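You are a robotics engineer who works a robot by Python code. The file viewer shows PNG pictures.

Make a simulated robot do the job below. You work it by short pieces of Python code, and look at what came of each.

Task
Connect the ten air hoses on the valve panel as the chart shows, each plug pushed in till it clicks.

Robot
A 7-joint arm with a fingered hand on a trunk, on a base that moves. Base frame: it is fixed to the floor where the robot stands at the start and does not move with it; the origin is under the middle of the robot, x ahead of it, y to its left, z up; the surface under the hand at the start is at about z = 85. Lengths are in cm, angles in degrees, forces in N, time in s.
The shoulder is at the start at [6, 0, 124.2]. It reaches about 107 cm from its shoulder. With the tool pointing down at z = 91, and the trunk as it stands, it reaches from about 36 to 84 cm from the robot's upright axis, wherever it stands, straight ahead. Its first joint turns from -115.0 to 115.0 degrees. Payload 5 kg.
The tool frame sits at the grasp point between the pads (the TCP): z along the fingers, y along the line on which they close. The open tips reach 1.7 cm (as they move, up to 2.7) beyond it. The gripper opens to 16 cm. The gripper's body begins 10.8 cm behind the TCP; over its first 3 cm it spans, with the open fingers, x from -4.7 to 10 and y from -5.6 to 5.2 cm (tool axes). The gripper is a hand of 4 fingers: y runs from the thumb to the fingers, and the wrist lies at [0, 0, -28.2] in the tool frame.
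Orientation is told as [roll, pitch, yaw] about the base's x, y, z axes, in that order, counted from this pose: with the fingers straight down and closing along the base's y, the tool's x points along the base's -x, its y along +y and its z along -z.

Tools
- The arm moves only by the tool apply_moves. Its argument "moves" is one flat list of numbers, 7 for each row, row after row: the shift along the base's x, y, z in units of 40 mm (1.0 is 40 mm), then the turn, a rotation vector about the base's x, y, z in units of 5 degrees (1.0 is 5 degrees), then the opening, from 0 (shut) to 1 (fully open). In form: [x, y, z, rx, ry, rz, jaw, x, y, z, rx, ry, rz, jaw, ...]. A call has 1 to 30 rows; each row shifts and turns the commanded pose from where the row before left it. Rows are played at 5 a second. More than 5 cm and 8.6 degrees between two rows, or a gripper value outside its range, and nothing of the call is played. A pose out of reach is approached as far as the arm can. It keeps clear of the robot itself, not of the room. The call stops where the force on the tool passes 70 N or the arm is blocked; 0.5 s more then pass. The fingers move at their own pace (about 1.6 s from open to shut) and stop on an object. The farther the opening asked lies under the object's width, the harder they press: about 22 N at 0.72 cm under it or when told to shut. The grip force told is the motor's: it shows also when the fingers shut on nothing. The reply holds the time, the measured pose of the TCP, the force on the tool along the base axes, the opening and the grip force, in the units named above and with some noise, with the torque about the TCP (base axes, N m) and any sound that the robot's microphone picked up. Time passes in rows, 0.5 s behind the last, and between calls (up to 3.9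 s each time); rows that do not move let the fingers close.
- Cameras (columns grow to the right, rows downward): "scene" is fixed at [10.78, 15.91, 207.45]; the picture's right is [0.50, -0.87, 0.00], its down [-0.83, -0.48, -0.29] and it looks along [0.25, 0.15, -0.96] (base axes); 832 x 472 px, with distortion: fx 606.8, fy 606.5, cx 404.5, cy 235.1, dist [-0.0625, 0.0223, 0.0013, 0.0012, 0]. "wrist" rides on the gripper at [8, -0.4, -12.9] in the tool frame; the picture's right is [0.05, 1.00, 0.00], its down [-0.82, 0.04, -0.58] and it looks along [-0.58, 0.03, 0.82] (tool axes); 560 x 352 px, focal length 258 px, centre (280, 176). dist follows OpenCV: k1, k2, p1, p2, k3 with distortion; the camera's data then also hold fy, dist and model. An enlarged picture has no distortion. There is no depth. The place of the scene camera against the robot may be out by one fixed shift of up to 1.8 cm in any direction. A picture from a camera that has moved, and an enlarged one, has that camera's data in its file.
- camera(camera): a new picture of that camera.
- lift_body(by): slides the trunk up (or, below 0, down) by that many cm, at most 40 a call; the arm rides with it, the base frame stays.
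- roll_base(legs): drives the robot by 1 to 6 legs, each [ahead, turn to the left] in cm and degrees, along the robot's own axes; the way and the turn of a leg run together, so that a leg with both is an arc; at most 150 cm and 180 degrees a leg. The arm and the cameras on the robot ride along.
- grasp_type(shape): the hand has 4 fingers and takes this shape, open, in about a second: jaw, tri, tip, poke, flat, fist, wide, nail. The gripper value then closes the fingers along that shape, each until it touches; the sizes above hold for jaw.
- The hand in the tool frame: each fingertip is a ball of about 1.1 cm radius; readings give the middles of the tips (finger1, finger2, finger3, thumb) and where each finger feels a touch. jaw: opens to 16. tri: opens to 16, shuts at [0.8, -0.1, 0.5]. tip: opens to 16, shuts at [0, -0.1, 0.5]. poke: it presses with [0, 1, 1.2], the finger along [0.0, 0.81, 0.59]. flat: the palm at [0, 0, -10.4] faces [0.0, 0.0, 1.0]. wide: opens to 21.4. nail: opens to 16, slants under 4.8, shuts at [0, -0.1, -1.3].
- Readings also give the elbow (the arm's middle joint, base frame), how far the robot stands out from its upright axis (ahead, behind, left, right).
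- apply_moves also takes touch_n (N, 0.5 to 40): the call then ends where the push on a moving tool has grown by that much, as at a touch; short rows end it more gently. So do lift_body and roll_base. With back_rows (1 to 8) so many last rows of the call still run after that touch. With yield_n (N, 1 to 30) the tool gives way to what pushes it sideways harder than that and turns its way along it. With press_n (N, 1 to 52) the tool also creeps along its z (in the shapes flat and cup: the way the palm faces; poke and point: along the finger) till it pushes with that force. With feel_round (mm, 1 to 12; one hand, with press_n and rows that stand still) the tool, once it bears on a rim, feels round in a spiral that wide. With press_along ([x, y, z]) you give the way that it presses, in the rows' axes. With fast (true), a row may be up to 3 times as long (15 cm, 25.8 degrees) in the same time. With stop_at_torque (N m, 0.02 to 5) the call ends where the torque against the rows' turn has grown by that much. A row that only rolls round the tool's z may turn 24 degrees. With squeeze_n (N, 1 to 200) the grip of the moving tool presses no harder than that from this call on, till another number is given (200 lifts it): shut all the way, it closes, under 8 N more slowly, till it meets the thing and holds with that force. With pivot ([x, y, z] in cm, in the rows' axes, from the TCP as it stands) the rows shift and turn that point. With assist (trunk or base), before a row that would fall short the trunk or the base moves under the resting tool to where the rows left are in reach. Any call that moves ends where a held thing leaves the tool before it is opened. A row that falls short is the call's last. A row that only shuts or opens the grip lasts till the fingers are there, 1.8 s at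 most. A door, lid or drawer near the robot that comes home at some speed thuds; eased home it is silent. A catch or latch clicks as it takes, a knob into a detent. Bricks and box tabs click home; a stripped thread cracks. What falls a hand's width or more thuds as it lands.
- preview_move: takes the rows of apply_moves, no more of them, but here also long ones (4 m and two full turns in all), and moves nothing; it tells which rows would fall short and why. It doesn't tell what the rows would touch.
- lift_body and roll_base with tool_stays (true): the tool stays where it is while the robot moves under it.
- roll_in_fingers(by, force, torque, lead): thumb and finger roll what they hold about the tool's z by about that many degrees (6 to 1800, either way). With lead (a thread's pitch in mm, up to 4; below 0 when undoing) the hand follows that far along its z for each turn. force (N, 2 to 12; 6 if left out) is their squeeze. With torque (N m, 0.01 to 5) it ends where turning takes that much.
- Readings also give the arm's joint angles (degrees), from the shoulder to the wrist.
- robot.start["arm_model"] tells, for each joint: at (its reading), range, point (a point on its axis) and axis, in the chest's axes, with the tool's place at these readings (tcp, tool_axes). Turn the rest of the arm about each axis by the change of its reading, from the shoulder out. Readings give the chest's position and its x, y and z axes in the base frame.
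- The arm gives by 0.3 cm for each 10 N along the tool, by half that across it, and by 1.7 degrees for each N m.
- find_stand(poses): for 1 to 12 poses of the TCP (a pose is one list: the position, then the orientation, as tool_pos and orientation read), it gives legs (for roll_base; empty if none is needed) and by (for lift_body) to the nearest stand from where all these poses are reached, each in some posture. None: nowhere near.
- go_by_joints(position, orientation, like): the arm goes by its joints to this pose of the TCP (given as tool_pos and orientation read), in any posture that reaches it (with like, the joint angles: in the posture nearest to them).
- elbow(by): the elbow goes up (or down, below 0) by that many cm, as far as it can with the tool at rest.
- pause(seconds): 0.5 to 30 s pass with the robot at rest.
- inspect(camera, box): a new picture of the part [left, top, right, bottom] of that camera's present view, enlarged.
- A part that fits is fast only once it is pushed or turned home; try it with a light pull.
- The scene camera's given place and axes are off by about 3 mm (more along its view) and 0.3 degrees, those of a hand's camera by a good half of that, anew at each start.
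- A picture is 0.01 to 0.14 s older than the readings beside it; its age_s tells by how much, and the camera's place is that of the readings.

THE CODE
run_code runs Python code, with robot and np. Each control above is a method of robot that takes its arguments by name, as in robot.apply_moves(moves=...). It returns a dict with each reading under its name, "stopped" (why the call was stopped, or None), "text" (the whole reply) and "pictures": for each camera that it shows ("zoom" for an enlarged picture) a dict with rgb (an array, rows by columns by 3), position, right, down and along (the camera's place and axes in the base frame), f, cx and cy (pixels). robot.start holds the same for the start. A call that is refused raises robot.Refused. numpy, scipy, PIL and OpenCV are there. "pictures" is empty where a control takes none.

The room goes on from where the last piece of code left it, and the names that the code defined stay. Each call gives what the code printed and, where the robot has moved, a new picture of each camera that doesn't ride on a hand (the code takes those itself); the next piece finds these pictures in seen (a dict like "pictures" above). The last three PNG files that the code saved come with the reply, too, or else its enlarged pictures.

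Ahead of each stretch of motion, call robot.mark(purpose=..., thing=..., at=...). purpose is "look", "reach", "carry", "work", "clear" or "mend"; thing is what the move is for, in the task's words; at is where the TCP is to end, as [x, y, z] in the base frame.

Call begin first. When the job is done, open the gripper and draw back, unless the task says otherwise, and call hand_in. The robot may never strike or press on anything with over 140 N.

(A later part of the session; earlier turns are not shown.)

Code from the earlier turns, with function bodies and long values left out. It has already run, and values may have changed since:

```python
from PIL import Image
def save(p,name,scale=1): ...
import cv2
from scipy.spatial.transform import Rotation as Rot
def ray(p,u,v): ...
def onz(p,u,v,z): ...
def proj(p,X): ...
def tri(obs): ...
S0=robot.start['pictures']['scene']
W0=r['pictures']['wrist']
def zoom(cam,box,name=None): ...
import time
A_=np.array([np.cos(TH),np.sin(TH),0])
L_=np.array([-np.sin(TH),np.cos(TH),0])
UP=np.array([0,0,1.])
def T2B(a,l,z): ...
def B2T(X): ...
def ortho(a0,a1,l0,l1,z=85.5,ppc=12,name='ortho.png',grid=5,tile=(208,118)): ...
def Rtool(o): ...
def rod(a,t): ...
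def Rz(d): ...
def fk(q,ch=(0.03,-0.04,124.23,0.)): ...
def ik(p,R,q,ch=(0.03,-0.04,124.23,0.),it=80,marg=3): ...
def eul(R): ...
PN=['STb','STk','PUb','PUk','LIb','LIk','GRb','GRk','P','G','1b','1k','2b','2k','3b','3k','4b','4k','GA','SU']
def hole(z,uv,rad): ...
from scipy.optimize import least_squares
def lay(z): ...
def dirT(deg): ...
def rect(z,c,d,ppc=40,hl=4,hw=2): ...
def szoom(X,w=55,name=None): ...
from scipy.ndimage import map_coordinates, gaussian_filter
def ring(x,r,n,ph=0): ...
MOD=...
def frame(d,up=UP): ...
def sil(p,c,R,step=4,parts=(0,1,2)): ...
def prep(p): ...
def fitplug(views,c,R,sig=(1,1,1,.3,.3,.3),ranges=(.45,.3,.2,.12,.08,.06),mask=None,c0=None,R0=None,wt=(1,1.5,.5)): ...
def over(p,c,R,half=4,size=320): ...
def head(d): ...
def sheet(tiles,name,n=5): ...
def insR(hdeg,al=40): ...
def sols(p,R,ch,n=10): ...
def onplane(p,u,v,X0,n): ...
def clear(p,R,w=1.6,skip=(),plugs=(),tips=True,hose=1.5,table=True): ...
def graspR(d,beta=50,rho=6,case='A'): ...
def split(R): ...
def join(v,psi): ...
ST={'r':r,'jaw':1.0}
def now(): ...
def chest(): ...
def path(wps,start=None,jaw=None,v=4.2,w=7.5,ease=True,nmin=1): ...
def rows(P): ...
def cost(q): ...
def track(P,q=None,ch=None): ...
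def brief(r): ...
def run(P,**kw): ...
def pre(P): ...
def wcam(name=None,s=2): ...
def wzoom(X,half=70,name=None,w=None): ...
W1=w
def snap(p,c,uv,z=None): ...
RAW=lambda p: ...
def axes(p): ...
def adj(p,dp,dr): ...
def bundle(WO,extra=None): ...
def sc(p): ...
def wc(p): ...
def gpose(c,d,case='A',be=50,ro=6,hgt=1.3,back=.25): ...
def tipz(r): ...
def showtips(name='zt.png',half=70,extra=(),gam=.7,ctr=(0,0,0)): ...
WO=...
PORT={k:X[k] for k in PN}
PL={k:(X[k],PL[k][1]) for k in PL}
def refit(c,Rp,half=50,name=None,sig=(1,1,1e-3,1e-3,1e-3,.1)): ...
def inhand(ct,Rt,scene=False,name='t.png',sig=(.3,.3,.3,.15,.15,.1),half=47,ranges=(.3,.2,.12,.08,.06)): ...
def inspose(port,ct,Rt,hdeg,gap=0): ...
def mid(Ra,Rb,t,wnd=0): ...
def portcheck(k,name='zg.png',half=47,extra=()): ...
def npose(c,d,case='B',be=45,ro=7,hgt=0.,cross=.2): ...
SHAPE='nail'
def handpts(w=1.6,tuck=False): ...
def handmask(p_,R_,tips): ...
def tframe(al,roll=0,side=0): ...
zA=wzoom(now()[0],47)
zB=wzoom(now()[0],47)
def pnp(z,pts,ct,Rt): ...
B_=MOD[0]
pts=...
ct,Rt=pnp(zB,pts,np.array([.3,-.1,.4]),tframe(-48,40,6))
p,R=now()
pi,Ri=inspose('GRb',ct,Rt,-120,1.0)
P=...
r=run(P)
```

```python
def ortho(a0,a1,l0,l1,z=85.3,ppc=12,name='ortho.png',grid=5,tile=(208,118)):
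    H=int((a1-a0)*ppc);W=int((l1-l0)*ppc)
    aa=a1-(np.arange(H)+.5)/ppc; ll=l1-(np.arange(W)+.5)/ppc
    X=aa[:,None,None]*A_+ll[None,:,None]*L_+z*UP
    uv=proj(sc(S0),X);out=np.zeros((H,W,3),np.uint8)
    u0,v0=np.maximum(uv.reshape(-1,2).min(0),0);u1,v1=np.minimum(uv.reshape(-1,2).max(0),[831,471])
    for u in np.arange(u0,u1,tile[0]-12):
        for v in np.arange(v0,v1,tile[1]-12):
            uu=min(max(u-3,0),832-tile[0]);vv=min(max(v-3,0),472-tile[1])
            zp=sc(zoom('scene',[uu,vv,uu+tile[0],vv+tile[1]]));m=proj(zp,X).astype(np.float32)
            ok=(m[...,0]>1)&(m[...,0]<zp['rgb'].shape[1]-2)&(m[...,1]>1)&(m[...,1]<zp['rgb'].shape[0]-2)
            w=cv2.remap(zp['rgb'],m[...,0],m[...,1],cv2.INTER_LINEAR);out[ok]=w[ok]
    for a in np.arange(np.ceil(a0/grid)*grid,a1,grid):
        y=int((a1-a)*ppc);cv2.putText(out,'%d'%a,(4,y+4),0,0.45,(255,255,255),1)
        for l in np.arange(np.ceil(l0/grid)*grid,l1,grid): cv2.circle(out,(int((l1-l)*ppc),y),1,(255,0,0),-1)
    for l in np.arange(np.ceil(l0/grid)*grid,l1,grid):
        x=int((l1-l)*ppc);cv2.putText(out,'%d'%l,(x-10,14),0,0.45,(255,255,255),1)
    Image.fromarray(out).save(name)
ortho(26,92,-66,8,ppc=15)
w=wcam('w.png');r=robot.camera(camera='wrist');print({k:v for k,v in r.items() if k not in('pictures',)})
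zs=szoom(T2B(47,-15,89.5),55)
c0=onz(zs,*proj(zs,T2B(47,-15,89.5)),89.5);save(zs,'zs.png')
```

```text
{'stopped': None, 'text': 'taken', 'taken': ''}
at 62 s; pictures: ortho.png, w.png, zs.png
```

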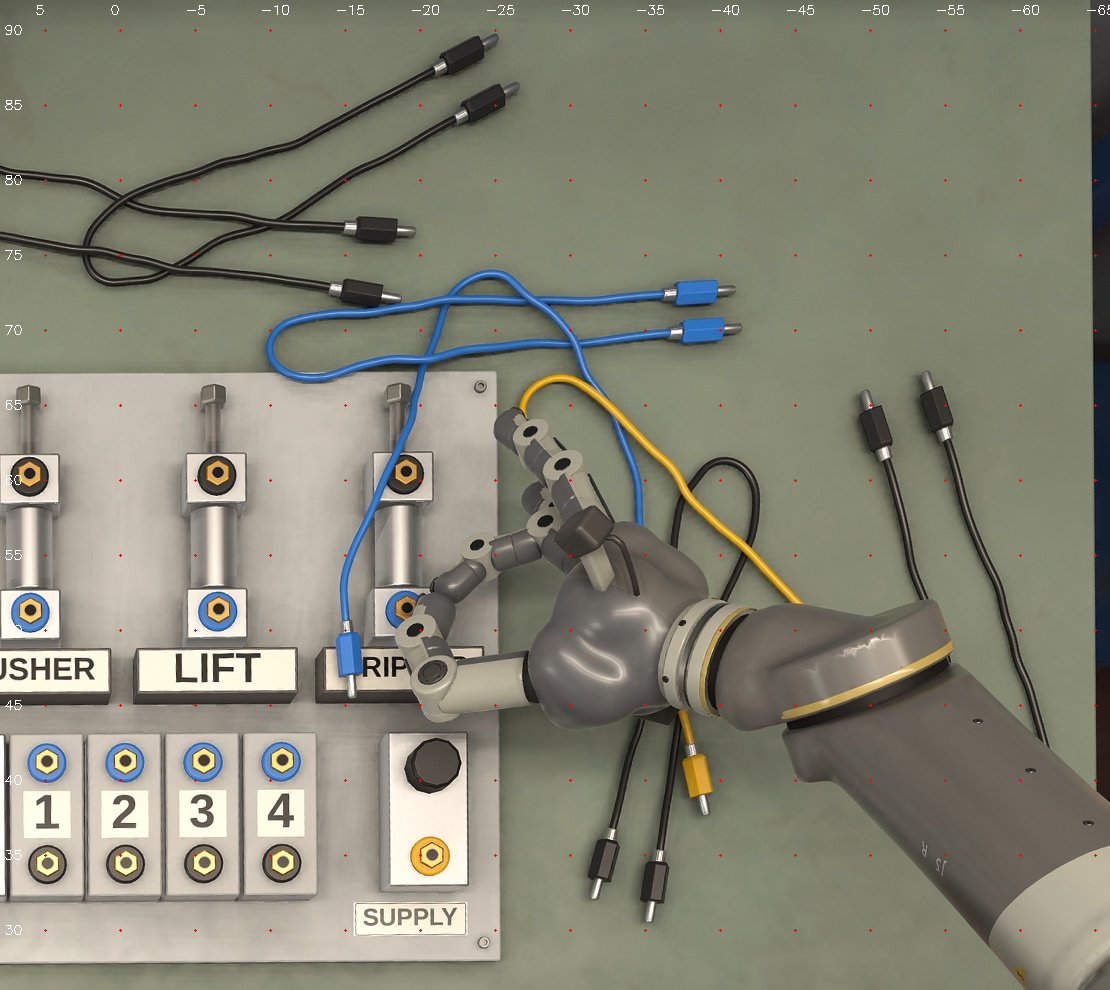

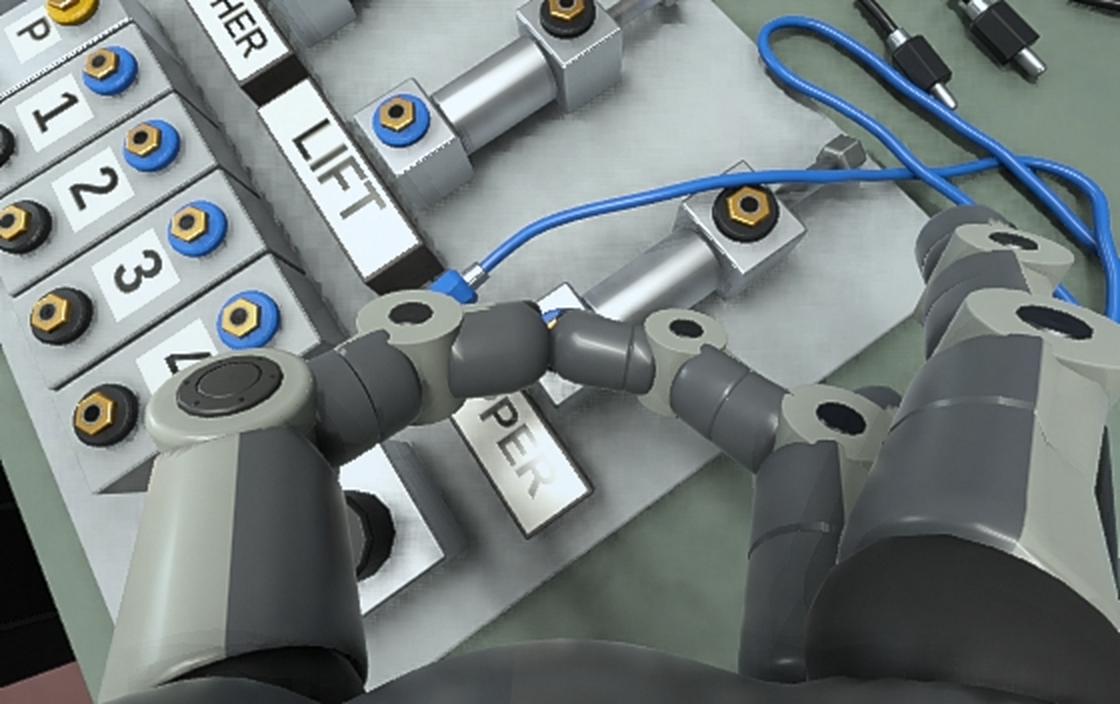

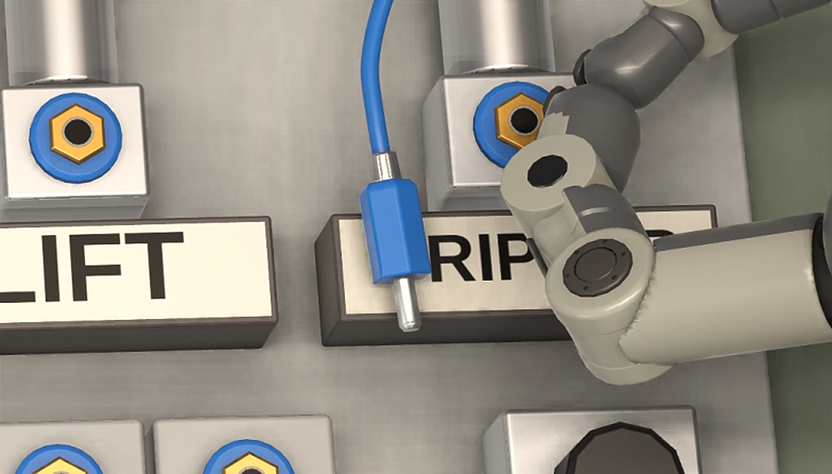

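```python
W3=w
def wport(k,W,half=47):
    z=wzoom(PORT[k],half,w=W);uv=proj(wc(z),PORT[k]);ppc=z['f']/((PORT[k]-z['position'])@z['along'])
    h=hole(z,uv,1.1*ppc)
    return None if h is None else (z,k,h[0],(h[0]-uv)/ppc)
for k in ['LIb','GRk','1b','2b','3b','4b','3k','4k','2k','LIk']:
    o=wport(k,W3)
    if o is not None:
        print(k,o[3])
        if np.linalg.norm(o[3])<.5: WO.append(o[:3])
s,X=bundle(WO,lambda x,X:[(x[13]-85.58)/.05]);print(s.x[:3],np.degrees(s.x[3:6]),s.x[6:9],np.degrees(s.x[9:12]),s.x[12:]);print(s.fun.round(1))
for k in ['GRb','GA','STk']: print(k,B2T(PORT[k]),B2T(X[k]))
```

```text
LIb [-0.06 -0.09]
GRk [ 0.1  -0.06]
1b [-0.17 -0.12]
2b [-0.17 -0.08]
3b [-0.16 -0.06]
4b [-0.14 -0.02]
3k [-0.21 -0.02]
4k [-0.2   0.02]
[ 0.18  0.86 -0.79] [-0.15 -0.45 -0.19] [ 0.13  0.01 -0.09] [ 0.1   0.11 -0.08] [89.97 85.62]
[-0.3 -0.1 -0.   0.   0.1  0.2  0.4 -0.  -0.  -0.5  0.2 -0.2  0.8 -0.5  0.7  0.1  0.5  0.9 -0.4  1.2 -0.6  1.8  0.1 -0.4 -1.1 -0.2  0.9 -1.8 -1.  -0.6 -0.1
  0.1 -1.4  0.2 -0.2  0.   0.1 -0.   0.3  0.1  0.3  0.   0.   0.1  0.2 -0.1  0.2  0.7 -0.7 -0.5 -1.6 -0.7  1.1  0.1 -0.7  0.7  0.8 -0.6 -0.2  0.8]
GRb [ 50.16 -18.12  89.89] [ 50.12 -18.16  89.97]
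GA [34.08 19.56 89.89] [34.04 19.45 89.97]
STk [58.7  18.19 89.89] [58.65 18.11 89.97]
at 62 s; pictures: 267_zoom.png, 268_zoom.png, 269_zoom.png
```

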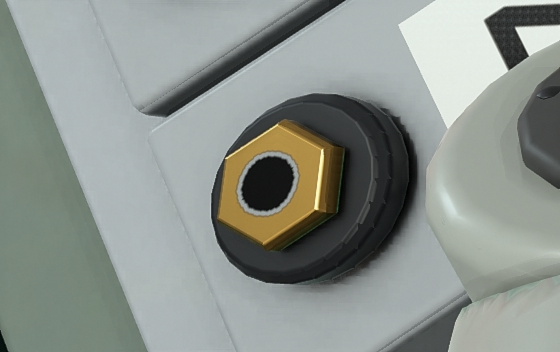

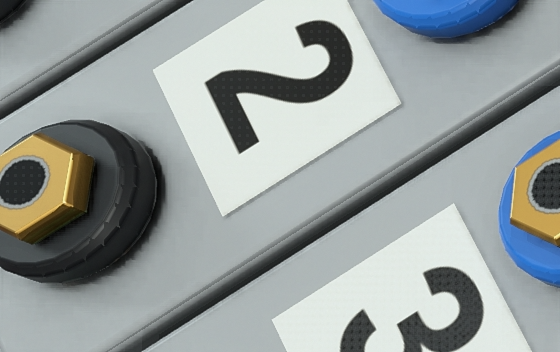

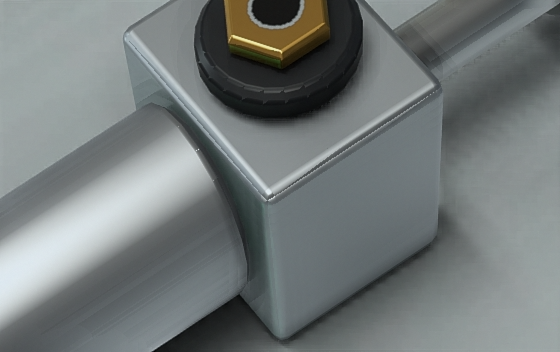

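```python
CAL=s.x.copy();PORT={k:X[k] for k in PN};ZT=84.92
zs=szoom(T2B(47,-15,89.5),55)
c0=onz(zs,395,230,89.55);c,Rp,q=fitplug([zs,wc(wzoom(c0,50))],c0,frame(dirT(-176)),sig=(1,1,.3,.2,.1,.3),mask=handmask(*now(),[[3,12,-1],[0,.9,-1.2],[0,0,0],[0,-1.3,-1.4]]));print(B2T(c),head(Rp[:,0]),Rp[2],q)
save(over(zs,c,Rp,4,600),'t.png');PL['B4L']=(c,Rp)
for nm,uv in dict(gr_fl=(333,214),gr_nl=(339,323),li_fr=(271,216),li_nr=(277,320),gr_fr=(716,205)).items(): print(nm,B2T(onz(zs,*uv,88.85)))
for nm,uv in dict(blk_fl=(441,74),blk_nl=(445,187),li_blk=(147,197)).items(): print(nm,B2T(onz(zs,*uv,89.17)))
zl=wzoom(T2B(46.5,-11.5,88.8),50,'zl.png')
print(B2T(tri([(zs,271,216),(wc(W3),425/2,244/2)])[0]),B2T(tri([(zs,277,320),(wc(W3),367/2,284/2)])[0]))
```

```text
[ 47.07 -14.48  89.85] -172.67225067910584 [-0.18 -0.04  0.98] 0.6686746987951807
gr_fl [ 47.9  -12.83  88.85]
gr_nl [ 44.87 -12.79  88.85]
li_fr [ 47.88 -11.15  88.85]
li_nr [ 44.98 -11.13  88.85]
gr_fr [ 47.94 -23.22  88.85]
blk_fl [ 51.71 -15.99  89.17]
blk_nl [ 48.51 -15.86  89.17]
li_blk [48.4  -7.78 89.17]
[ 47.92 -11.19  88.62] [ 45.01 -11.2   88.55]
at 62 s; pictures: t.png, zl.png
```

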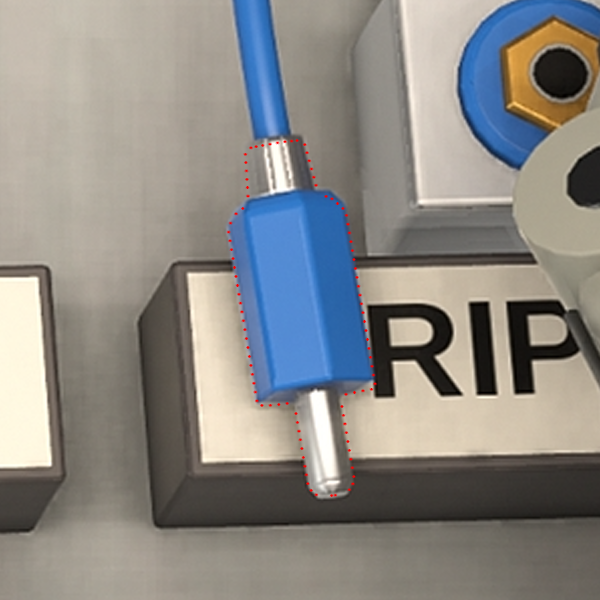

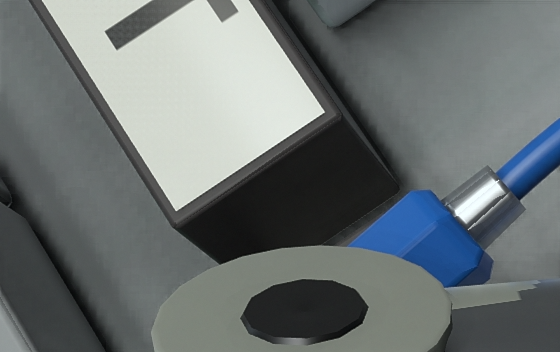

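```python
zlc=wc(zl)
Xf,e=tri([(zs,384.5,153),(zlc,506,188)]);print('ferrule end',B2T(Xf),e)
Xf2,e=tri([(zs,388,183),(zlc,462,219)]);print('ferrule root',B2T(Xf2),e)
o_,d_=ray(zs,408.5,331);ts=np.linspace(110,130,4001);Pp=o_+ts[:,None]*d_;i=np.abs(np.linalg.norm(Pp-Xf,axis=1)-4.72)
for j in np.where((i[1:-1]<i[:-2])&(i[1:-1]<i[2:]))[0]: print('tip',B2T(Pp[j+1]))
save(np.hstack([over(zs,c,Rp,3,500),over(zlc,c,Rp,3,500)]),'t.png')
```

```text
ferrule end [ 49.29 -14.18  89.81] [array([0.5, 1.3]), array([ 1.5, -2.3])]
ferrule root [ 48.5  -14.21  89.78] [array([-0.1, -0.3]), array([-0.3,  0.5])]
tip [ 44.62 -14.65  88.79]
at 62 s; pictures: t.png
```

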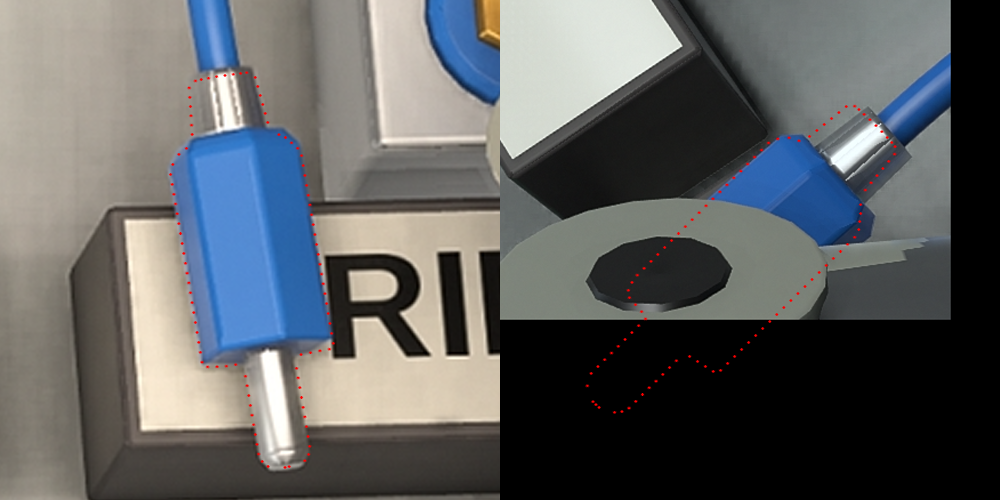

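```python
BOX=[(28.0,67.2,-25.15,24.9,86.0),(31.9,42.4,-12.7,12.5,89.17),(32.4,42.4,-22.3,-17.1,89.17),(32.4,42.4,16.8,22,89.17),(37.6,42.6,16.8,22,91.1),(38.4,41.8,-21.4,-17.9,91.3)]
for k in ('ST','PU','LI','GR'):
    l=B2T(PORT[k+'b'])[1];BOX+=[(44.95,47.92,l-5.2,l+5.2,88.6),(48.45,51.75,l-2.05,l+2.05,89.17),(51.75,57,l-1.4,l+1.4,88.9),(57,60.4,l-2.05,l+2.05,89.17),(60.4,65.3,l-.9,l+.9,88.4)]
def handpts(w=1.6,tuck=False):
    P=[]
    def seg(a,b,r0,r1,n=4):
        for t in np.linspace(0,1,n): P.append([*(np.array(a)*(1-t)+np.array(b)*t),r0*(1-t)+r1*t])
    for x in (3,-3):
        for a,b,c in [((12.4,-1.45),(10.5,-3.9),(7.9,-7.2))]+([((9.5,.35),(8.7,-2.9),(7.1,-6.6))] if w<1.5 else []):
            seg((x,*a),(x,*b),1.1,1.25);seg((x,*b),(x,*c),1.25,1.45);seg((x,*c),(x,2.8,-11),1.45,1.45,5)
    y=w/2+1.15
    for s in (1,-1):
        o=-.15;k=1.0 if s>0 else 1.15;dz=.1*s
        if SHAPE=='tip':
            a,b,c=(o+s*y,.47+dz),(o+s*(y+2.1),-1.8),(s*(y*.5+4.6),-5.5);n=(a[0]+s*.2,a[1]+(1.15 if s>0 else 1.45))
        else:
            a,b,c=(o+s*y,-1.28+dz),(o+s*(y+2.75),-2.3),(s*(y*.6+5.6),-5.6);n=(a[0]-s*.75,-.2)
        seg((0,*a),(0,*b),1.03*k+.1*(s<0),1.2*k);seg((0,*b),(0,*c),1.2*k,1.45*k);seg((0,*c),(0,s*3,-11),1.45*k,1.6,5)
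        for x in (-.6*k,.6*k): P.append([x,*n,.08])
    for x in (-2.7,0,2.7):
        for y in (-2.8,0,2.8): P.append([x,y,-12.8,2.4])
    seg((0,0,-16),(0,0,-28),5,5);P.append([8.6,-.4,-13.8,2.0]);seg((4,0,-15),(8,0,-14.5),1,1,3)
    return np.array(P)
tipX=T2B(44.62,-14.65,88.85);d=(tipX-Xf)/np.linalg.norm(tipX-Xf);c=Xf+2.1*d;print(B2T(c),head(d),np.degrees(np.arcsin(d[2])))
def cpose(c,d,case,al,ro,X=-.7,H=0.,zt=.47):
    Rp=frame(d);a=np.radians(al);z=np.cos(a)*d-np.sin(a)*Rp[:,2];x=(np.sin(a)*d+np.cos(a)*Rp[:,2])*(1 if case=='A' else -1);R=np.c_[x,np.cross(z,x),z]
    R=rod(d,np.radians(ro)*np.sign(np.cross(d,R[:,1])[2]))@R
    return c+X*d+H*Rp[:,2]-R@np.array([0,-.15,zt]),R
SHAPE='tip'
for case,ros in (('A',(-12,-6,0)),('B',(6,12))):
  for ro in ros:
    for H in (.1,.25,.4):
        pg,Rg=cpose(c,d,case,40,ro,H=H);print(case,ro,H,clear(pg,Rg,2.2),clear(pg,Rg,1.55)[:1])
```

```text
[ 47.24 -14.39  89.39] -174.26072367230407 -11.521986388910685
A -12 0.1 [(-0.4, 'box0', [-3, 12, -1]), (-0.3, 'box17', [-3, 10, -4]), (-0.2, 'box22', [0, -2, 0])] [(-0.4, 'box0', [-3, 12, -1])]
A -12 0.25 [(-0.3, 'box17', [-3, 10, -4]), (-0.2, 'box0', [-3, 12, -1]), (-0.1, 'box22', [0, -2, 0])] [(-0.3, 'box17', [-3, 10, -4])]
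A -12 0.4 [(-0.3, 'box17', [-3, 10, -4]), (-0.1, 'box0', [-3, 12, -1]), (0.1, 'box22', [0, -2, 0])] [(-0.3, 'box17', [-3, 10, -4])]
A -6 0.1 [(-0.5, 'box22', [0, -2, 0]), (-0.2, 'GRb', [0, -3, 0]), (-0.1, 'box21', [-1, -3, 2])] [(-0.5, 'box22', [0, -2, 0])]
A -6 0.25 [(-0.3, 'box22', [0, -2, 0]), (-0.1, 'GRb', [0, -3, 0]), (-0.1, 'box21', [-1, -3, 2])] [(-0.3, 'box22', [0, -2, 0])]
A -6 0.4 [(-0.2, 'box22', [0, -2, 0]), (0.0, 'box21', [-1, -3, 2]), (0.0, 'GRb', [0, -3, 0])] [(-0.2, 'box22', [0, -2, 0])]
A 0 0.1 [(-0.7, 'box22', [0, -2, 0]), (-0.5, 'GRb', [0, -4, -1]), (-0.1, 'box21', [0, -2, 0])] [(-0.7, 'box22', [0, -2, 0])]
A 0 0.25 [(-0.5, 'box22', [0, -2, 0]), (-0.3, 'GRb', [0, -3, 0]), (-0.1, 'box21', [-1, -3, 2])] [(-0.5, 'box22', [0, -2, 0])]
A 0 0.4 [(-0.4, 'box22', [0, -2, 0]), (-0.2, 'GRb', [0, -3, 0]), (-0.1, 'box21', [-1, -3, 2])] [(-0.4, 'box22', [0, -2, 0])]
B 6 0.1 [(-0.3, 'box22', [0, 2, 1]), (-0.1, 'box16', [0, -2, 0]), (-0.1, 'box21', [1, 2, 2])] [(-0.3, 'box22', [0, 2, 1])]
B 6 0.25 [(-0.1, 'box22', [0, 2, 1]), (-0.0, 'box21', [1, 2, 2]), (-0.0, 'box16', [0, -2, 0])] [(-0.2, 'box22', [0, 2, 1])]
B 6 0.4 [(-0.0, 'box22', [0, 2, 1]), (0.1, 'box16', [0, -2, 0]), (0.1, 'box21', [1, 2, 2])] [(-0.0, 'box22', [0, 2, 1])]
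B 12 0.1 [(-0.3, 'box16', [0, -2, 0]), (-0.2, 'box21', [0, -2, 0]), (-0.1, 'box22', [0, 2, 1])] [(-0.4, 'box21', [0, -2, 0])]
B 12 0.25 [(-0.2, 'box16', [0, -2, 0]), (-0.1, 'box21', [0, -2, 0]), (0.1, 'box22', [0, 2, 1])] [(-0.3, 'box21', [0, -2, 0])]
B 12 0.4 [(-0.0, 'box16', [0, -2, 0]), (-0.0, 'box21', [0, -2, 0]), (0.2, 'box22', [0, 2, 1])] [(-0.1, 'box21', [0, -2, 0])]
at 62 s; pictures: none, as the robot has not moved
```

```python
pg,Rg=cpose(c,d,'A',45,-9,X=-.55,H=.33);print(clear(pg,Rg,2.2),clear(pg,Rg,1.55))
p,R=now();pu=T2B(49,-16.5,99.5)
P1=path([(pu,mid(R,Rg,.45),.35)],jaw=0);P2=path([(pg+2.2*UP,Rg,.14)],start=P1[-1][:2],jaw=.14)
Q,e,mg=track(P1+P2[1:]);print(len(P1),len(P2),e,mg,Q[-1].round(),pre(P1+P2[1:]))
print(min(clear(a,b,16)[0] for a,b,j in P2[:4]),min(clear(a,b,4)[0] for a,b,j in P2[4:]),min(clear(a,b,2)[0] for a,b,j in P1))
```

```text
[(-0.1, 'box22', [0, -2, 0]), (0.0, 'box21', [-1, -3, 2]), (0.1, 'box17', [-3, 10, -4])] [(-0.1, 'box22', [0, -2, 0]), (-0.0, 'box21', [0, 2, 1]), (0.1, 'box17', [-3, 10, -4])]
11 13 0.01994510881466384 [ 62.32  52.25 102.46  31.64 118.72  81.43  65.75] [ -18.   52.   10.   94.  -45.   83. -106.] every row is in reach
(4.6, 'box5', [-1, -10, 2]) (1.3, 'box17', [-3, 12, -2]) (2.1, 'GRb', [-1, 2, 2])
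at 62 s; pictures: scene
```

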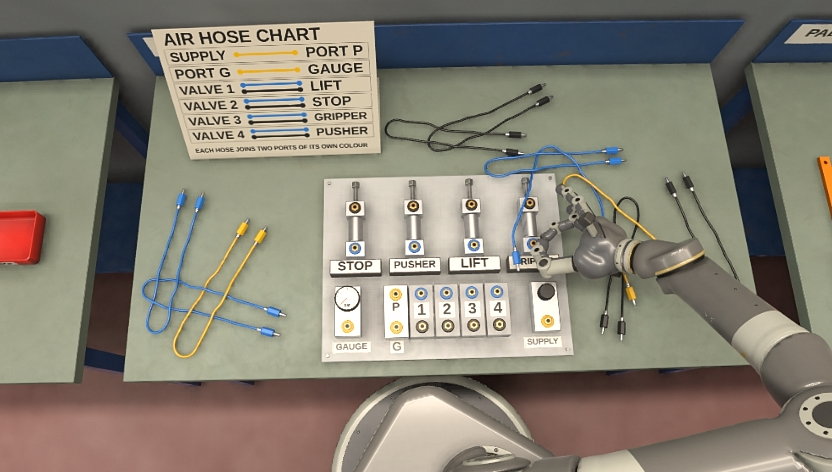

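```python
robot.mark(purpose='mend',thing='blue hose plug',at=pg.tolist())
r=run(P1)
r=robot.grasp_type(shape='tip');ST['r']=r;ST['jaw']=.14
P2=path([(pg+2.2*UP,Rg,.14)],jaw=.14);r=run(P2);print(r['fingertips'])
zz=wc(wzoom(c,60));zs=szoom(c,55)
c2,R2,q=fitplug([zz],c,frame(d),sig=(.3,.3,.2,.3,.1,.1),mask=handmask(*now(),r['fingertips']));print(B2T(c2),head(R2[:,0]),R2[2],q)
sheet([over(zz,c2,R2,3,500),over(zs,c2,R2,3,500)],'t.png');w=wcam('w.png')
```

```text
t 64.5 T [ 48.97 -16.56  99.5 ] o [4.8, 17.5, -38.6] F [1.0, 0.4, -0.1] M [-0.02, 0.0, -0.01] w 5.29 g 0.1 q [ 31  39  45 113 -29  55 -46] stop: None
   | joints allow a turn about the tool's z of: [340.0, -150.0]
t 68.3 T [ 47.99 -14.15  92.18] o [-10.4, 33.1, 29.7] F [0.0, -0.4, 0.6] M [0.0, 0.03, 0.02] w 2.41 g 0.0 q [ -1  57  33  94 -66  92 -97] stop: None
   | joints allow a turn about the tool's z of: [360.0, -70.0]
[[3.04, 12.44, -1.47], [-0.02, 2.29, 0.65], [-2.98, 12.39, -1.38], [-0.06, -2.5, 0.39]]
[ 47.13 -14.56  89.39] -172.82443100158127 [-0.23 -0.09  0.97] 0.7068965517241379
at 68 s; pictures: scene, t.png, w.png
```

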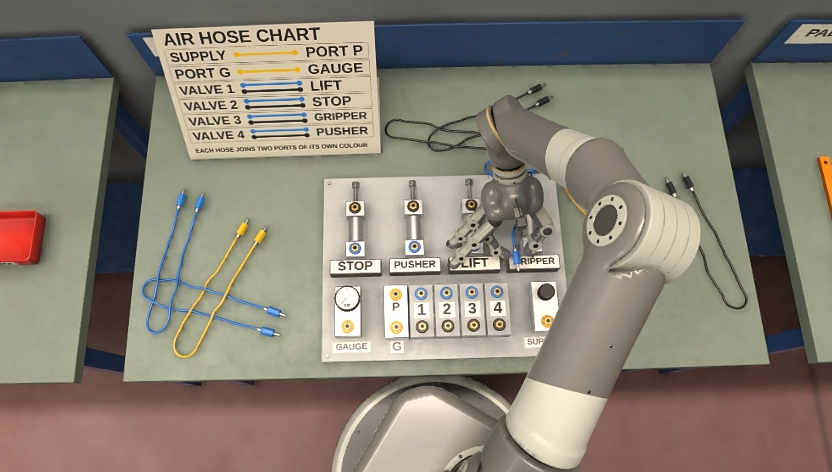

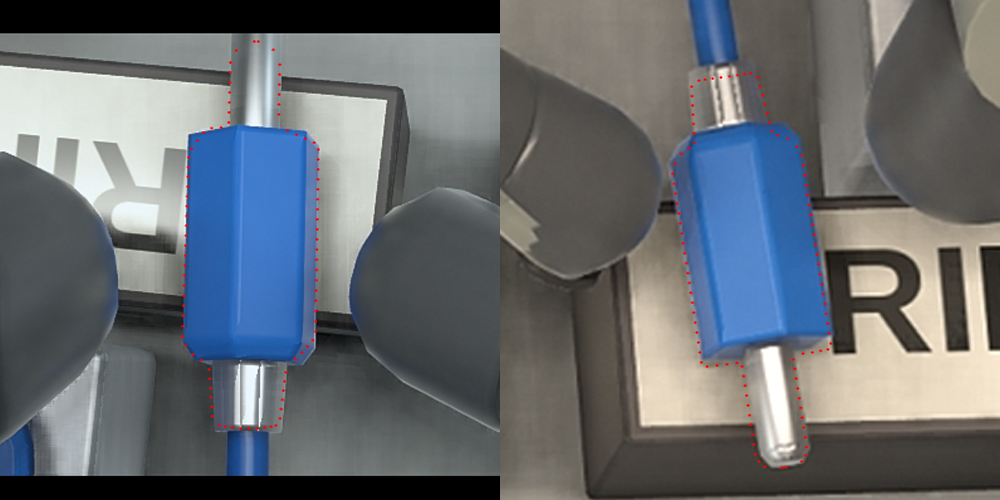

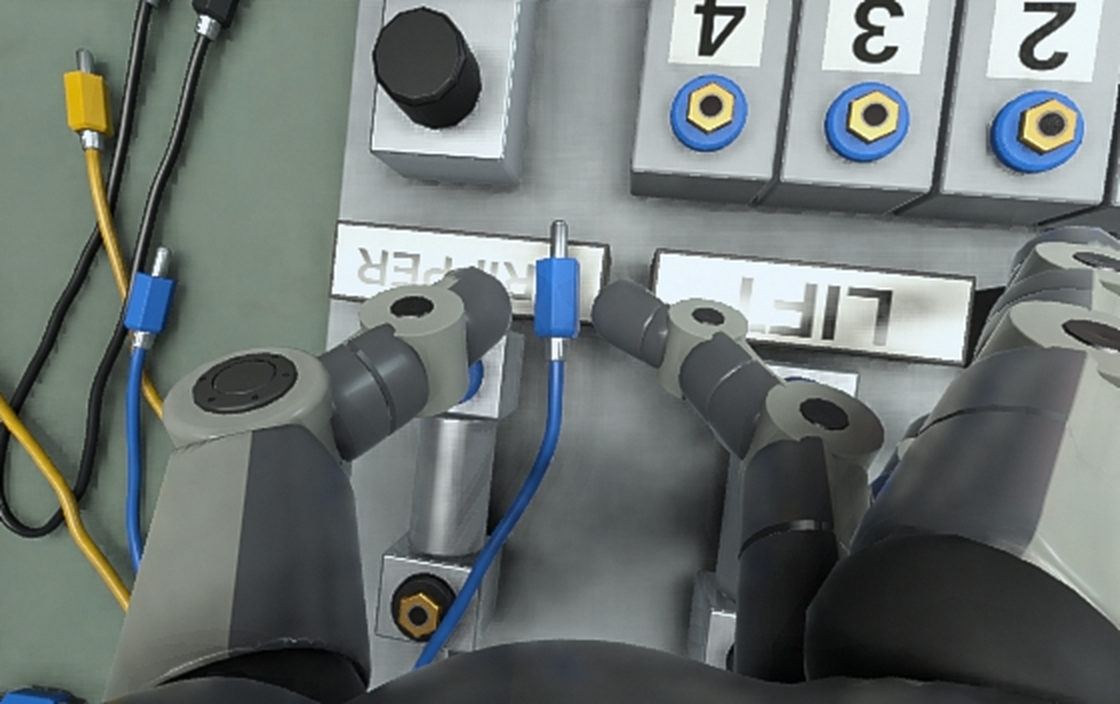

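```python
c=(c+c2)/2;d=(d+R2[:,0]);d/=np.linalg.norm(d)
pg,Rg=cpose(c,d,'A',45,-9,X=-.55,H=.33)
P=path([(pg+.3*UP,Rg,.14)],v=.8,ease=False);r=run(P)
r=robot.apply_moves(moves=[0,0,-.12/4,0,0,0,.14]*6,touch_n=2.5);ST['r']=r;brief(r);print(now()[0]-pg,tipz(r))
r=robot.apply_moves(moves=[0,0,0,0,0,0,0],squeeze_n=15);ST['r']=r;ST['jaw']=0;brief(r);print(tipz(r),r['fingertips'])
zz=showtips(half=70,ctr=(0.3,0,.8))
```

```text
t 69.3 T [ 47.97 -14.2   90.55] o [-10.7, 32.1, 29.9] F [0.2, 1.2, -0.4] M [-0.01, 0.02, 0.02] w 2.31 g 0.0 q [ -1  58  33  94 -66  89 -95] stop: None
   | joints allow a turn about the tool's z of: [360.0, -80.0]
t 70.5 T [ 47.75 -14.26  90.57] o [-10.4, 32.0, 30.0] F [-0.7, 0.5, 2.5] M [0.11, 0.04, 0.04] w 2.32 g 0.0 q [ -1  58  33  95 -66  89 -95] stop: stopped in row 3: the force on the tool changed by as much as was asked; the commanded pose now lies on the row's line, as far along as the tool got
   | touch: [-, [-0.54, 3.01, 0.98], [-3.45, 9.81, -2.4], -]
   | joints allow a turn about the tool's z of: [360.0, -80.0]
   | stopped in row 3: the force on the tool changed by as much as was asked; the commanded pose now lies on the row's line, as far along as the tool got
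[-0.08 -0.13  0.37] [91.5  89.75 88.18 90.63]
t 71.4 T [ 47.94 -14.2   90.75] o [-10.7, 31.9, 29.9] F [0.1, -0.2, 5.6] M [-0.05, -0.04, 0.01] w 1.3 g 0.1 q [ -1  58  33  95 -66  89 -95] stop: None
   | mean force: [-0.34, 0.66, 3.38]
   | touch: [-, [-0.46, 1.7, 1.43], [-3.49, 9.88, -2.3], [-0.71, -2.07, 1.9]]
   | joints allow a turn about the tool's z of: [360.0, -80.0]
[91.62 89.89 88.31 90.6 ] [[3.04, 12.44, -1.47], [0.0, 2.01, 0.65], [-3.0, 12.28, -1.3], [0.0, -1.8, 0.52]]
at 71 s; pictures: scene, zt.png
```

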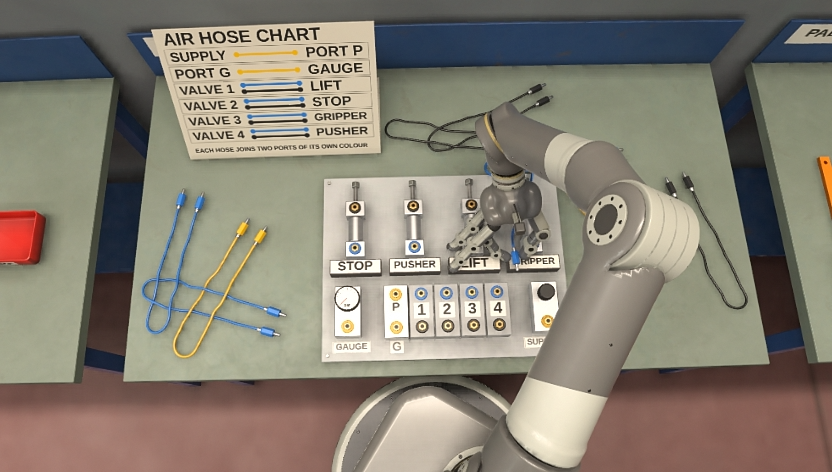

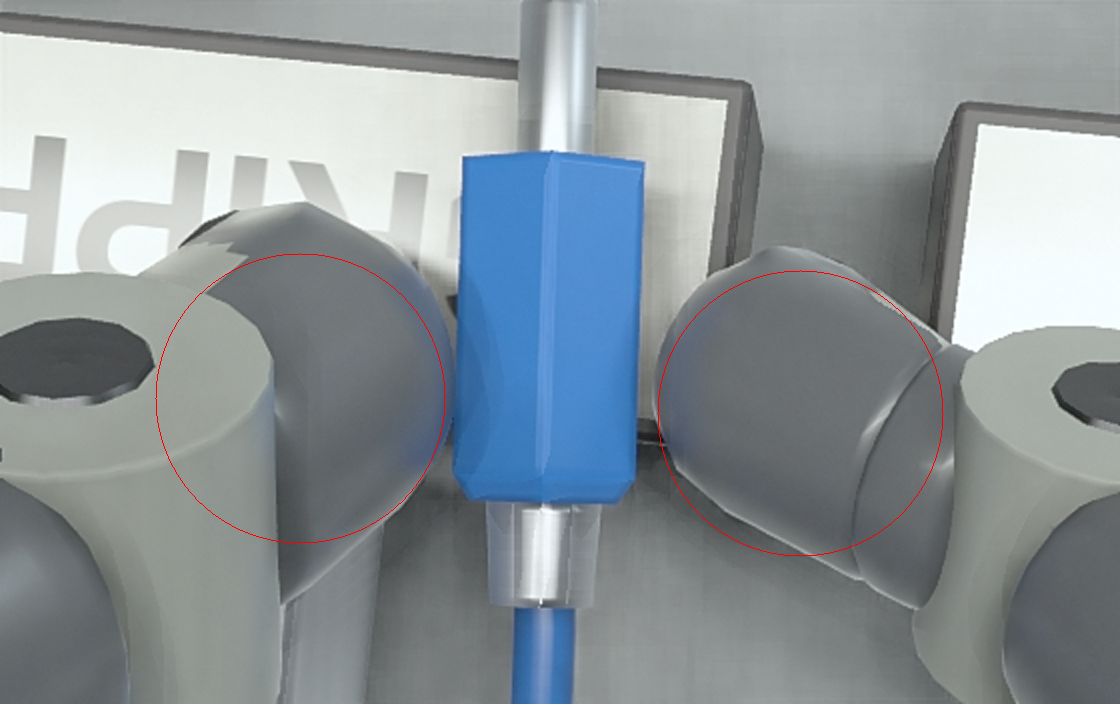

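```python
p,R=now()
for t in ([-0.46, 1.7, 1.43], [-3.49, 9.88, -2.3], [-0.71, -2.07, 1.9]): print(B2T(p+R@np.array(t)))
for t in r['fingertips']: print('tip',B2T(p+R@np.array(t)))
zz=wc(wzoom(c,70));zs=szoom(c,55)
for ro in (0,30):
    c2,R2,q=fitplug([zz,zs],c,frame(d)@rod(np.array([1.,0,0]),np.radians(ro)),sig=(.3,.3,.3,.3,.1,.1),mask=handmask(*now(),r['fingertips']));print(B2T(c2),head(R2[:,0]),R2[2],q)
sheet([over(zz,c2,R2,3,500),over(zs,c2,R2,3,500)],'t.png')
```

```text
[ 47.45 -12.78  89.05]
[51.37 -4.15 89.27]
[ 47.7  -16.58  89.12]
tip [45.21 -1.63 91.62]
tip [ 47.45 -12.34  89.89]
tip [50.26 -1.95 88.31]
tip [ 47.8  -16.06  90.6 ]
[ 47.09 -14.29  89.79] -174.94149933656527 [-0.11  0.57  0.82] 0.7135678391959799
[ 47.19 -14.36  89.34] -173.36395583665345 [-0.23 -0.27  0.93] 0.6836734693877551
at 71 s; pictures: t.png
```

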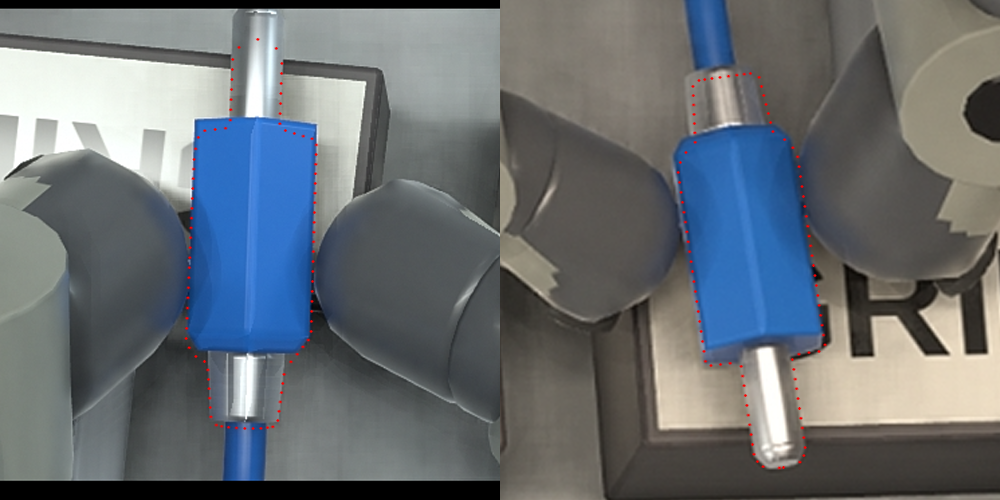

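```python
p,R=now();robot.mark(purpose='carry',thing='blue hose plug',at=(p+1.5*UP).tolist())
r=robot.apply_moves(moves=[0,0,.5/4,0,0,0,0]*4);ST['r']=r;brief(r);print(r['fingertips'])
c2=T2B(47.09,-14.29,89.85);R2=frame(dirT(-175)-.08*UP)@rod(np.array([1.,0,0]),np.radians(35))
def inhand(ct,Rt,scene=False,name='t.png',sig=(.3,.3,.3,.15,.15,.1),half=75,ranges=(.35,.25,.15,.1,.06),extra=()):
    p,R=now();c=p+R@ct;views=[wc(wzoom(c+R@Rt[:,0]*.5,half))]
    if scene: views.append(szoom(c,55))
    c2,R2,q=fitplug(views,c,R@Rt,sig=sig,mask=handmask(p,R,ST['r']['fingertips']),ranges=ranges)
    ct2,Rt2=R.T@(c2-p),R.T@R2;d=Rt2[:,0];tp=np.array(ST['r']['fingertips']);m=(tp[1]+tp[3])/2-ct2;n=np.cross(d,[0,1,0]);n*=-np.sign(n[2])/np.linalg.norm(n)
    print('in hand c',ct2,'alpha',round(np.degrees(np.arctan2(d[0],d[2])),1),'side',round(np.degrees(np.arcsin(d[1])),1),'tip',ct2+2.62*d,'pinch X,H',round(m@d,2),round(m@n,2),'q',round(q,2))
    if name: sheet([(255*(over(v,c2,R2,3.2,500)/255.)**.75).astype(np.uint8) for v in views],name)
    ST['views']=views;return ct2,Rt2
ct,Rt=inhand(R.T@(c2-p),R.T@R2,scene=True)
```

```text
t 72.8 T [ 47.89 -13.98  92.58] o [-10.2, 32.0, 30.3] F [-0.6, 0.6, -0.8] M [0.08, 0.03, 0.04] w 1.02 g 14.3 q [ -1  56  33  95 -65  90 -97] stop: None
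   | touch: [-, [-0.01, 1.14, 0.5], [-3.33, 10.27, 0.1], [0.02, -0.31, 0.34]]
   | joints allow a turn about the tool's z of: [360.0, -80.0]
[[2.95, 10.22, 0.17], [0.0, 1.83, 0.63], [-3.01, 11.03, -0.3], [-0.06, -1.26, 0.41]]
in hand c [0.09 0.33 1.31] alpha 62.5 side -2.7 tip [2.41 0.2  2.52] pinch X,H -0.47 0.64 q 0.58
at 73 s; pictures: scene, t.png
```

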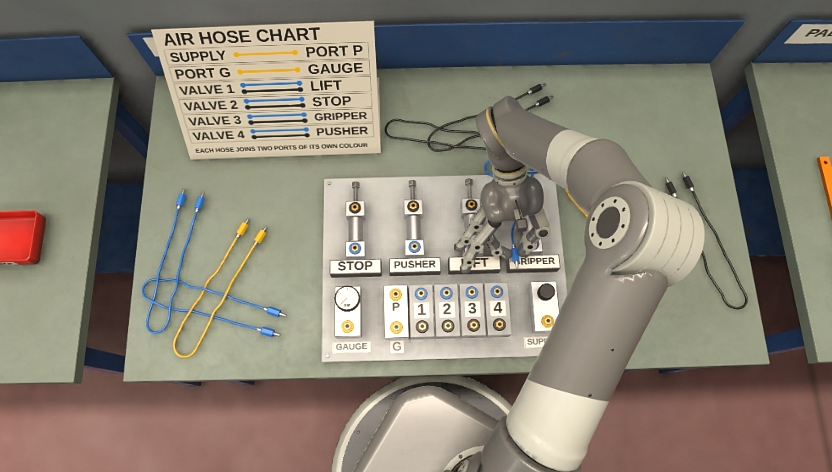

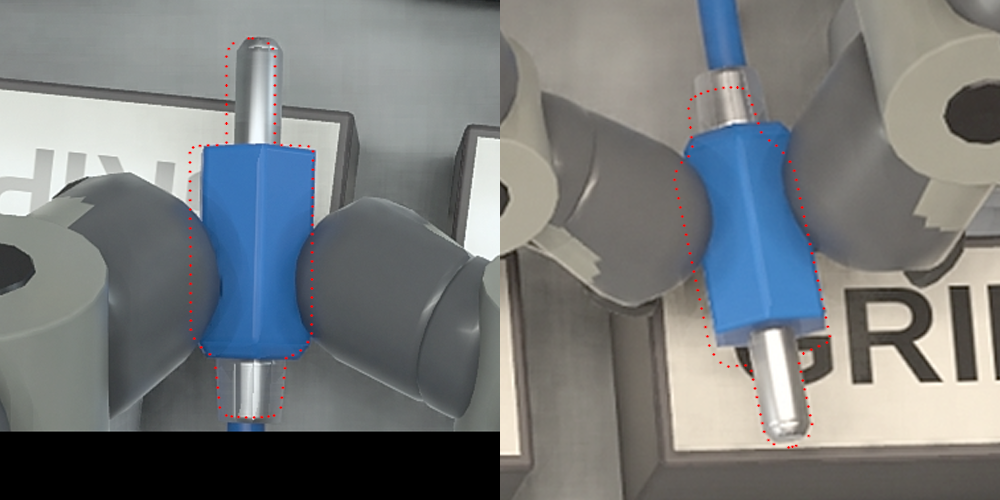

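```python
def score(views,c,R,mask):
    tot=0;n=0
    for p in views:
        ppc=p['f']/((c-p['position'])@p['along']);P,N,I=sil(p,c,R,step=max(2,.1*ppc));X=c+P@R.T;uv=proj(p,X)
        ok=(uv[:,0]>3)&(uv[:,0]<p['rgb'].shape[1]-3)&(uv[:,1]>3)&(uv[:,1]<p['rgb'].shape[0]-3)
        if mask is not None: ok&=mask(p,X,I)
        lab=prep(p);f=lambda q:np.stack([map_coordinates(lab[...,k],[q[:,1],q[:,0]],order=1,mode='nearest') for k in range(3)],-1)
        g=np.linalg.norm(f(uv[ok]+1.2*N[ok])-f(uv[ok]-1.2*N[ok]),axis=1);tot+=np.sqrt(np.minimum(g,60)).sum();n+=ok.sum()
    return tot/max(n,1)
def multifit(views,c,R,sig,mask=None,n=8,rolls=(0,),seed=0,ranges=(.3,.2,.12,.07,.05),spread=.5):
    g=np.random.default_rng(seed);best=None;sig=np.array(sig,float)
    for i in range(n):
        Ri=R@rod(np.array([1.,0,0]),np.radians(rolls[i%len(rolls)]));e=g.normal(size=6)*sig*spread*(i>=len(rolls));e[3]=0
        c2,R2,q=fitplug(views,c+Ri@e[:3],Ri@Rot.from_rotvec(e[3:]).as_matrix(),sig=sig,mask=mask,ranges=ranges,c0=c,R0=Ri);s=score(views,c2,R2,mask)
        if best is None or s>best[0]: best=(s,c2,R2,q)
    s,c2,R2,q=best;c3,R3,q3=fitplug(views,c2,R2,sig=sig,mask=mask,ranges=(.1,.06,.05),c0=c,R0=R2);s3=score(views,c3,R3,mask)
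    return (c3,R3,q3,s3) if s3>s else (c2,R2,q,s)
def inhand(ct,Rt,scene=False,name='t.png',sig=(.3,.3,.3,.15,.15,.1),half=75,n=6,rolls=(0,),extra=()):
    p,R=now();c=p+R@ct;views=[wc(wzoom(c+R@Rt[:,0]*.5,half))]
    if scene: views.append(szoom(c,55))
    c2,R2,q,s=multifit(views,c,R@Rt,sig,handmask(p,R,ST['r']['fingertips']),n=n,rolls=rolls)
    ct2,Rt2=R.T@(c2-p),R.T@R2;d=Rt2[:,0];tp=np.array(ST['r']['fingertips']);m=(tp[1]+tp[3])/2-ct2;nn=np.cross(d,[0,1,0]);nn*=-np.sign(nn[2])/np.linalg.norm(nn)
    print('in hand c',ct2,'alpha',round(np.degrees(np.arctan2(d[0],d[2])),1),'side',round(np.degrees(np.arcsin(d[1])),1),'tip',ct2+2.62*d,'pinch X,H',round(m@d,2),round(m@nn,2),'q',round(q,2),round(s,2))
    if name: sheet([(255*(over(v,c2,R2,3.2,500)/255.)**.75).astype(np.uint8) for v in views],name)
    ST['views']=views;return ct2,Rt2
t0=time.time();ct,Rt=inhand(np.array([.2,.4,1.]),tframe(52,30),scene=True,n=10);print(time.time()-t0)
```

```text
in hand c [0.71 0.23 0.5 ] alpha 38.1 side -2.2 tip [2.32 0.13 2.56] pinch X,H -0.44 -0.6 q 0.62 4.52
12.79187560081482
at 73 s; pictures: t.png
```

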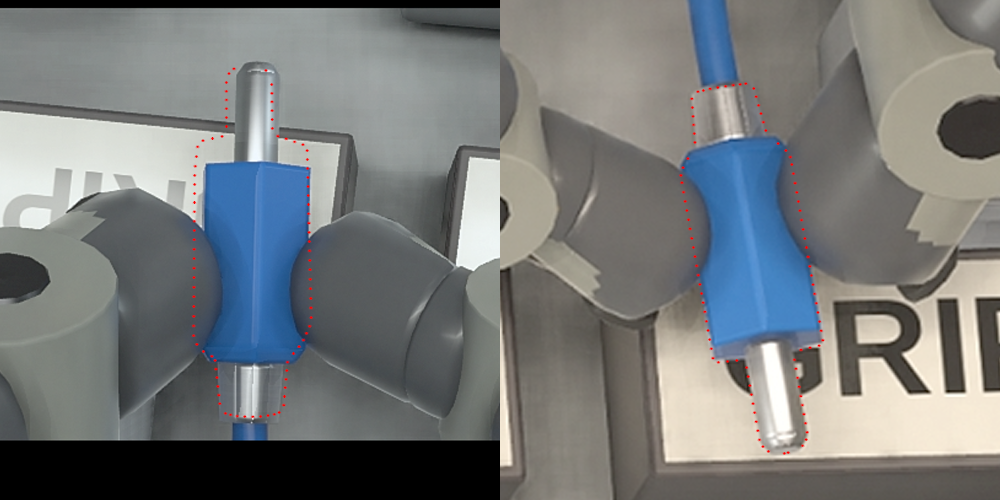

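```python
def ortho3(M): u_,_,v_=np.linalg.svd(M);return u_@v_
Rs=Rtool(robot.start['orientation']);CM=ortho3(Rs.T@axes(W0));CP=Rs.T@(W0['position']-np.array(robot.start['tool_pos']))
R1_=Rtool([4.4,-39.8,-171.9]);p1_=T2B(56.51,-29.62,90.18);print(CP,R1_.T@(W1['position']-p1_),np.degrees(Rot.from_matrix(CM.T@ortho3(R1_.T@axes(W1))).as_rotvec()))
CP=(CP+R1_.T@(W1['position']-p1_))/2;CM=ortho3(CM+R1_.T@axes(W1))
def now():
    w=robot.camera(camera='wrist')['pictures']['wrist'];R=ortho3(axes(w))@CM.T;return np.array(w['position'])-R@CP,R
print(B2T(now()[0]),eul(now()[1]),B2T(ST['r']['tool_pos']),ST['r']['orientation'])
COL={'c':'B'}
def bodymap(p):
    k='_bm'+COL['c']
    if k not in p:
        im=gaussian_filter(p['rgb'].astype(float),(.7,.7,0));r_,g_,b_=im[...,0],im[...,1],im[...,2];s=im.sum(2)+30
        if COL['c']=='B': m=np.clip((b_-r_)/s/.16,0,1)
        elif COL['c']=='Y': m=np.clip(((r_+g_)/2-b_)/s/.27-.15,0,1)
        else: m=np.clip(1.6-np.log(im.mean(2)+5)/np.log(2.2)+np.log(45)/np.log(2.2)-.6,0,1)
        p[k]=m*60
    return p[k]
def resp(p,q,I,gap):
    """edge strength along the normals; q: points x samples x 2"""
    lab=prep(p);val=np.stack([map_coordinates(lab[...,k],[q[...,1],q[...,0]],order=1,mode='nearest') for k in range(3)],-1)
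    g=np.linalg.norm(val[:,gap:]-val[:,:-gap],axis=-1)
    b=map_coordinates(bodymap(p),[q[...,1],q[...,0]],order=1,mode='nearest');gb=np.maximum(0,b[:,:-gap]-b[:,gap:])
    if COL['c']=='K': gb=gb+.25*np.maximum(0,val[:,gap:,0]-val[:,:-gap,0])
    return np.where((I==0)[:,None],gb,np.minimum(g,12))
def fitplug(views,c,R,sig=(1,1,1,.3,.3,.3),ranges=(.45,.3,.2,.12,.08,.06),mask=None,c0=None,R0=None,wt=(1,.8,.4)):
    c=np.array(c,float);R=R.copy();c0=c.copy() if c0 is None else c0;R0=R.copy() if R0 is None else R0;sig=np.array(sig,float)
    for rg in ranges:
      for rep in range(2):
        data=[]
        for p in views:
            ppc=p['f']/((c-p['position'])@p['along']);P,N,I=sil(p,c,R,step=max(2,.1*ppc));uv=proj(p,c+P@R.T)
            ok=(uv[:,0]>3)&(uv[:,0]<p['rgb'].shape[1]-3)&(uv[:,1]>3)&(uv[:,1]<p['rgb'].shape[0]-3)
            if mask is not None: ok&=mask(p,c+P@R.T,I)
            if rg>.22: ok&=I==0
            if ok.sum()<3: continue
            P,N,I,uv=P[ok],N[ok],I[ok],uv[ok]
            s=np.arange(-int(rg*ppc)-2,int(rg*ppc)+2.1,.5);q=uv[:,None]+s[None,:,None]*N[:,None]
            g=resp(p,q,I,2);sm=s[1:-1]
            j=(np.sqrt(g)*np.exp(-.5*(sm/(rg*ppc+1))**2)).argmax(1);gm=g[np.arange(len(j)),j]
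            data.append((p,P,N,uv+sm[j][:,None]*N,np.clip(gm/7,0,1)*np.array(wt)[I],ppc))
        def res(x):
            cc=c+R@x[:3];RR=R@Rot.from_rotvec(x[3:]).as_matrix();o=[]
            for p,P,N,T,w,ppc in data:
                e=((proj(p,cc+P@RR.T)-T)*N).sum(1)/ppc/(rg*.3)
                o.append(w*np.sign(e)*np.sqrt(np.log1p(e*e)))
            o.append(np.r_[R0.T@(cc-c0),Rot.from_matrix(R0.T@RR).as_rotvec()]/sig)
            return np.concatenate(o)
        x=least_squares(res,np.zeros(6),x_scale=sig.clip(1e-3,.3),max_nfev=12).x
        c=c+R@x[:3];R=R@Rot.from_rotvec(x[3:]).as_matrix()
    e=np.concatenate([np.abs(((proj(p,c+P@R.T)-T)*N).sum(1))/ppc+(w<=.15) for p,P,N,T,w,ppc in data])
    return c,R,float((e<.03).mean())
def score(views,c,R,mask):
    tot=0;n=0
    for p in views:
        ppc=p['f']/((c-p['position'])@p['along']);P,N,I=sil(p,c,R,step=max(2,.1*ppc));X=c+P@R.T;uv=proj(p,X)
        ok=(uv[:,0]>3)&(uv[:,0]<p['rgb'].shape[1]-3)&(uv[:,1]>3)&(uv[:,1]<p['rgb'].shape[0]-3)
        if mask is not None: ok&=mask(p,X,I)
        if not ok.any(): continue
        q=uv[ok][:,None]+np.array([-1.2,1.2])[None,:,None]*N[ok][:,None];tot+=np.sqrt(resp(p,q,I[ok],1)).sum();n+=ok.sum()
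    return tot/max(n,1)
ct,Rt=inhand(np.array([.2,.4,1.]),tframe(52,30),scene=False,n=4,name='t0.png')
ct,Rt=inhand(ct,Rt,scene=True,n=4)
```

```text
[  7.84  -0.51 -12.88] [  8.02  -0.49 -12.9 ] [-0.16  0.33 -0.1 ]
[ 47.78 -13.93  92.49] [-10.29  31.89  30.3 ] [ 47.89 -13.98  92.58] [-10.2, 32.0, 30.3]
in hand c [0.05 0.24 1.02] alpha 54.3 side -1.3 tip [2.18 0.18 2.55] pinch X,H -0.36 0.36 q 0.93 4.34
in hand c [0.31 0.14 0.6 ] alpha 62.9 side -0.2 tip [2.64 0.13 1.8 ] pinch X,H -0.34 -0.08 q 0.69 3.42
at 73 s; pictures: t0.png, t.png
```

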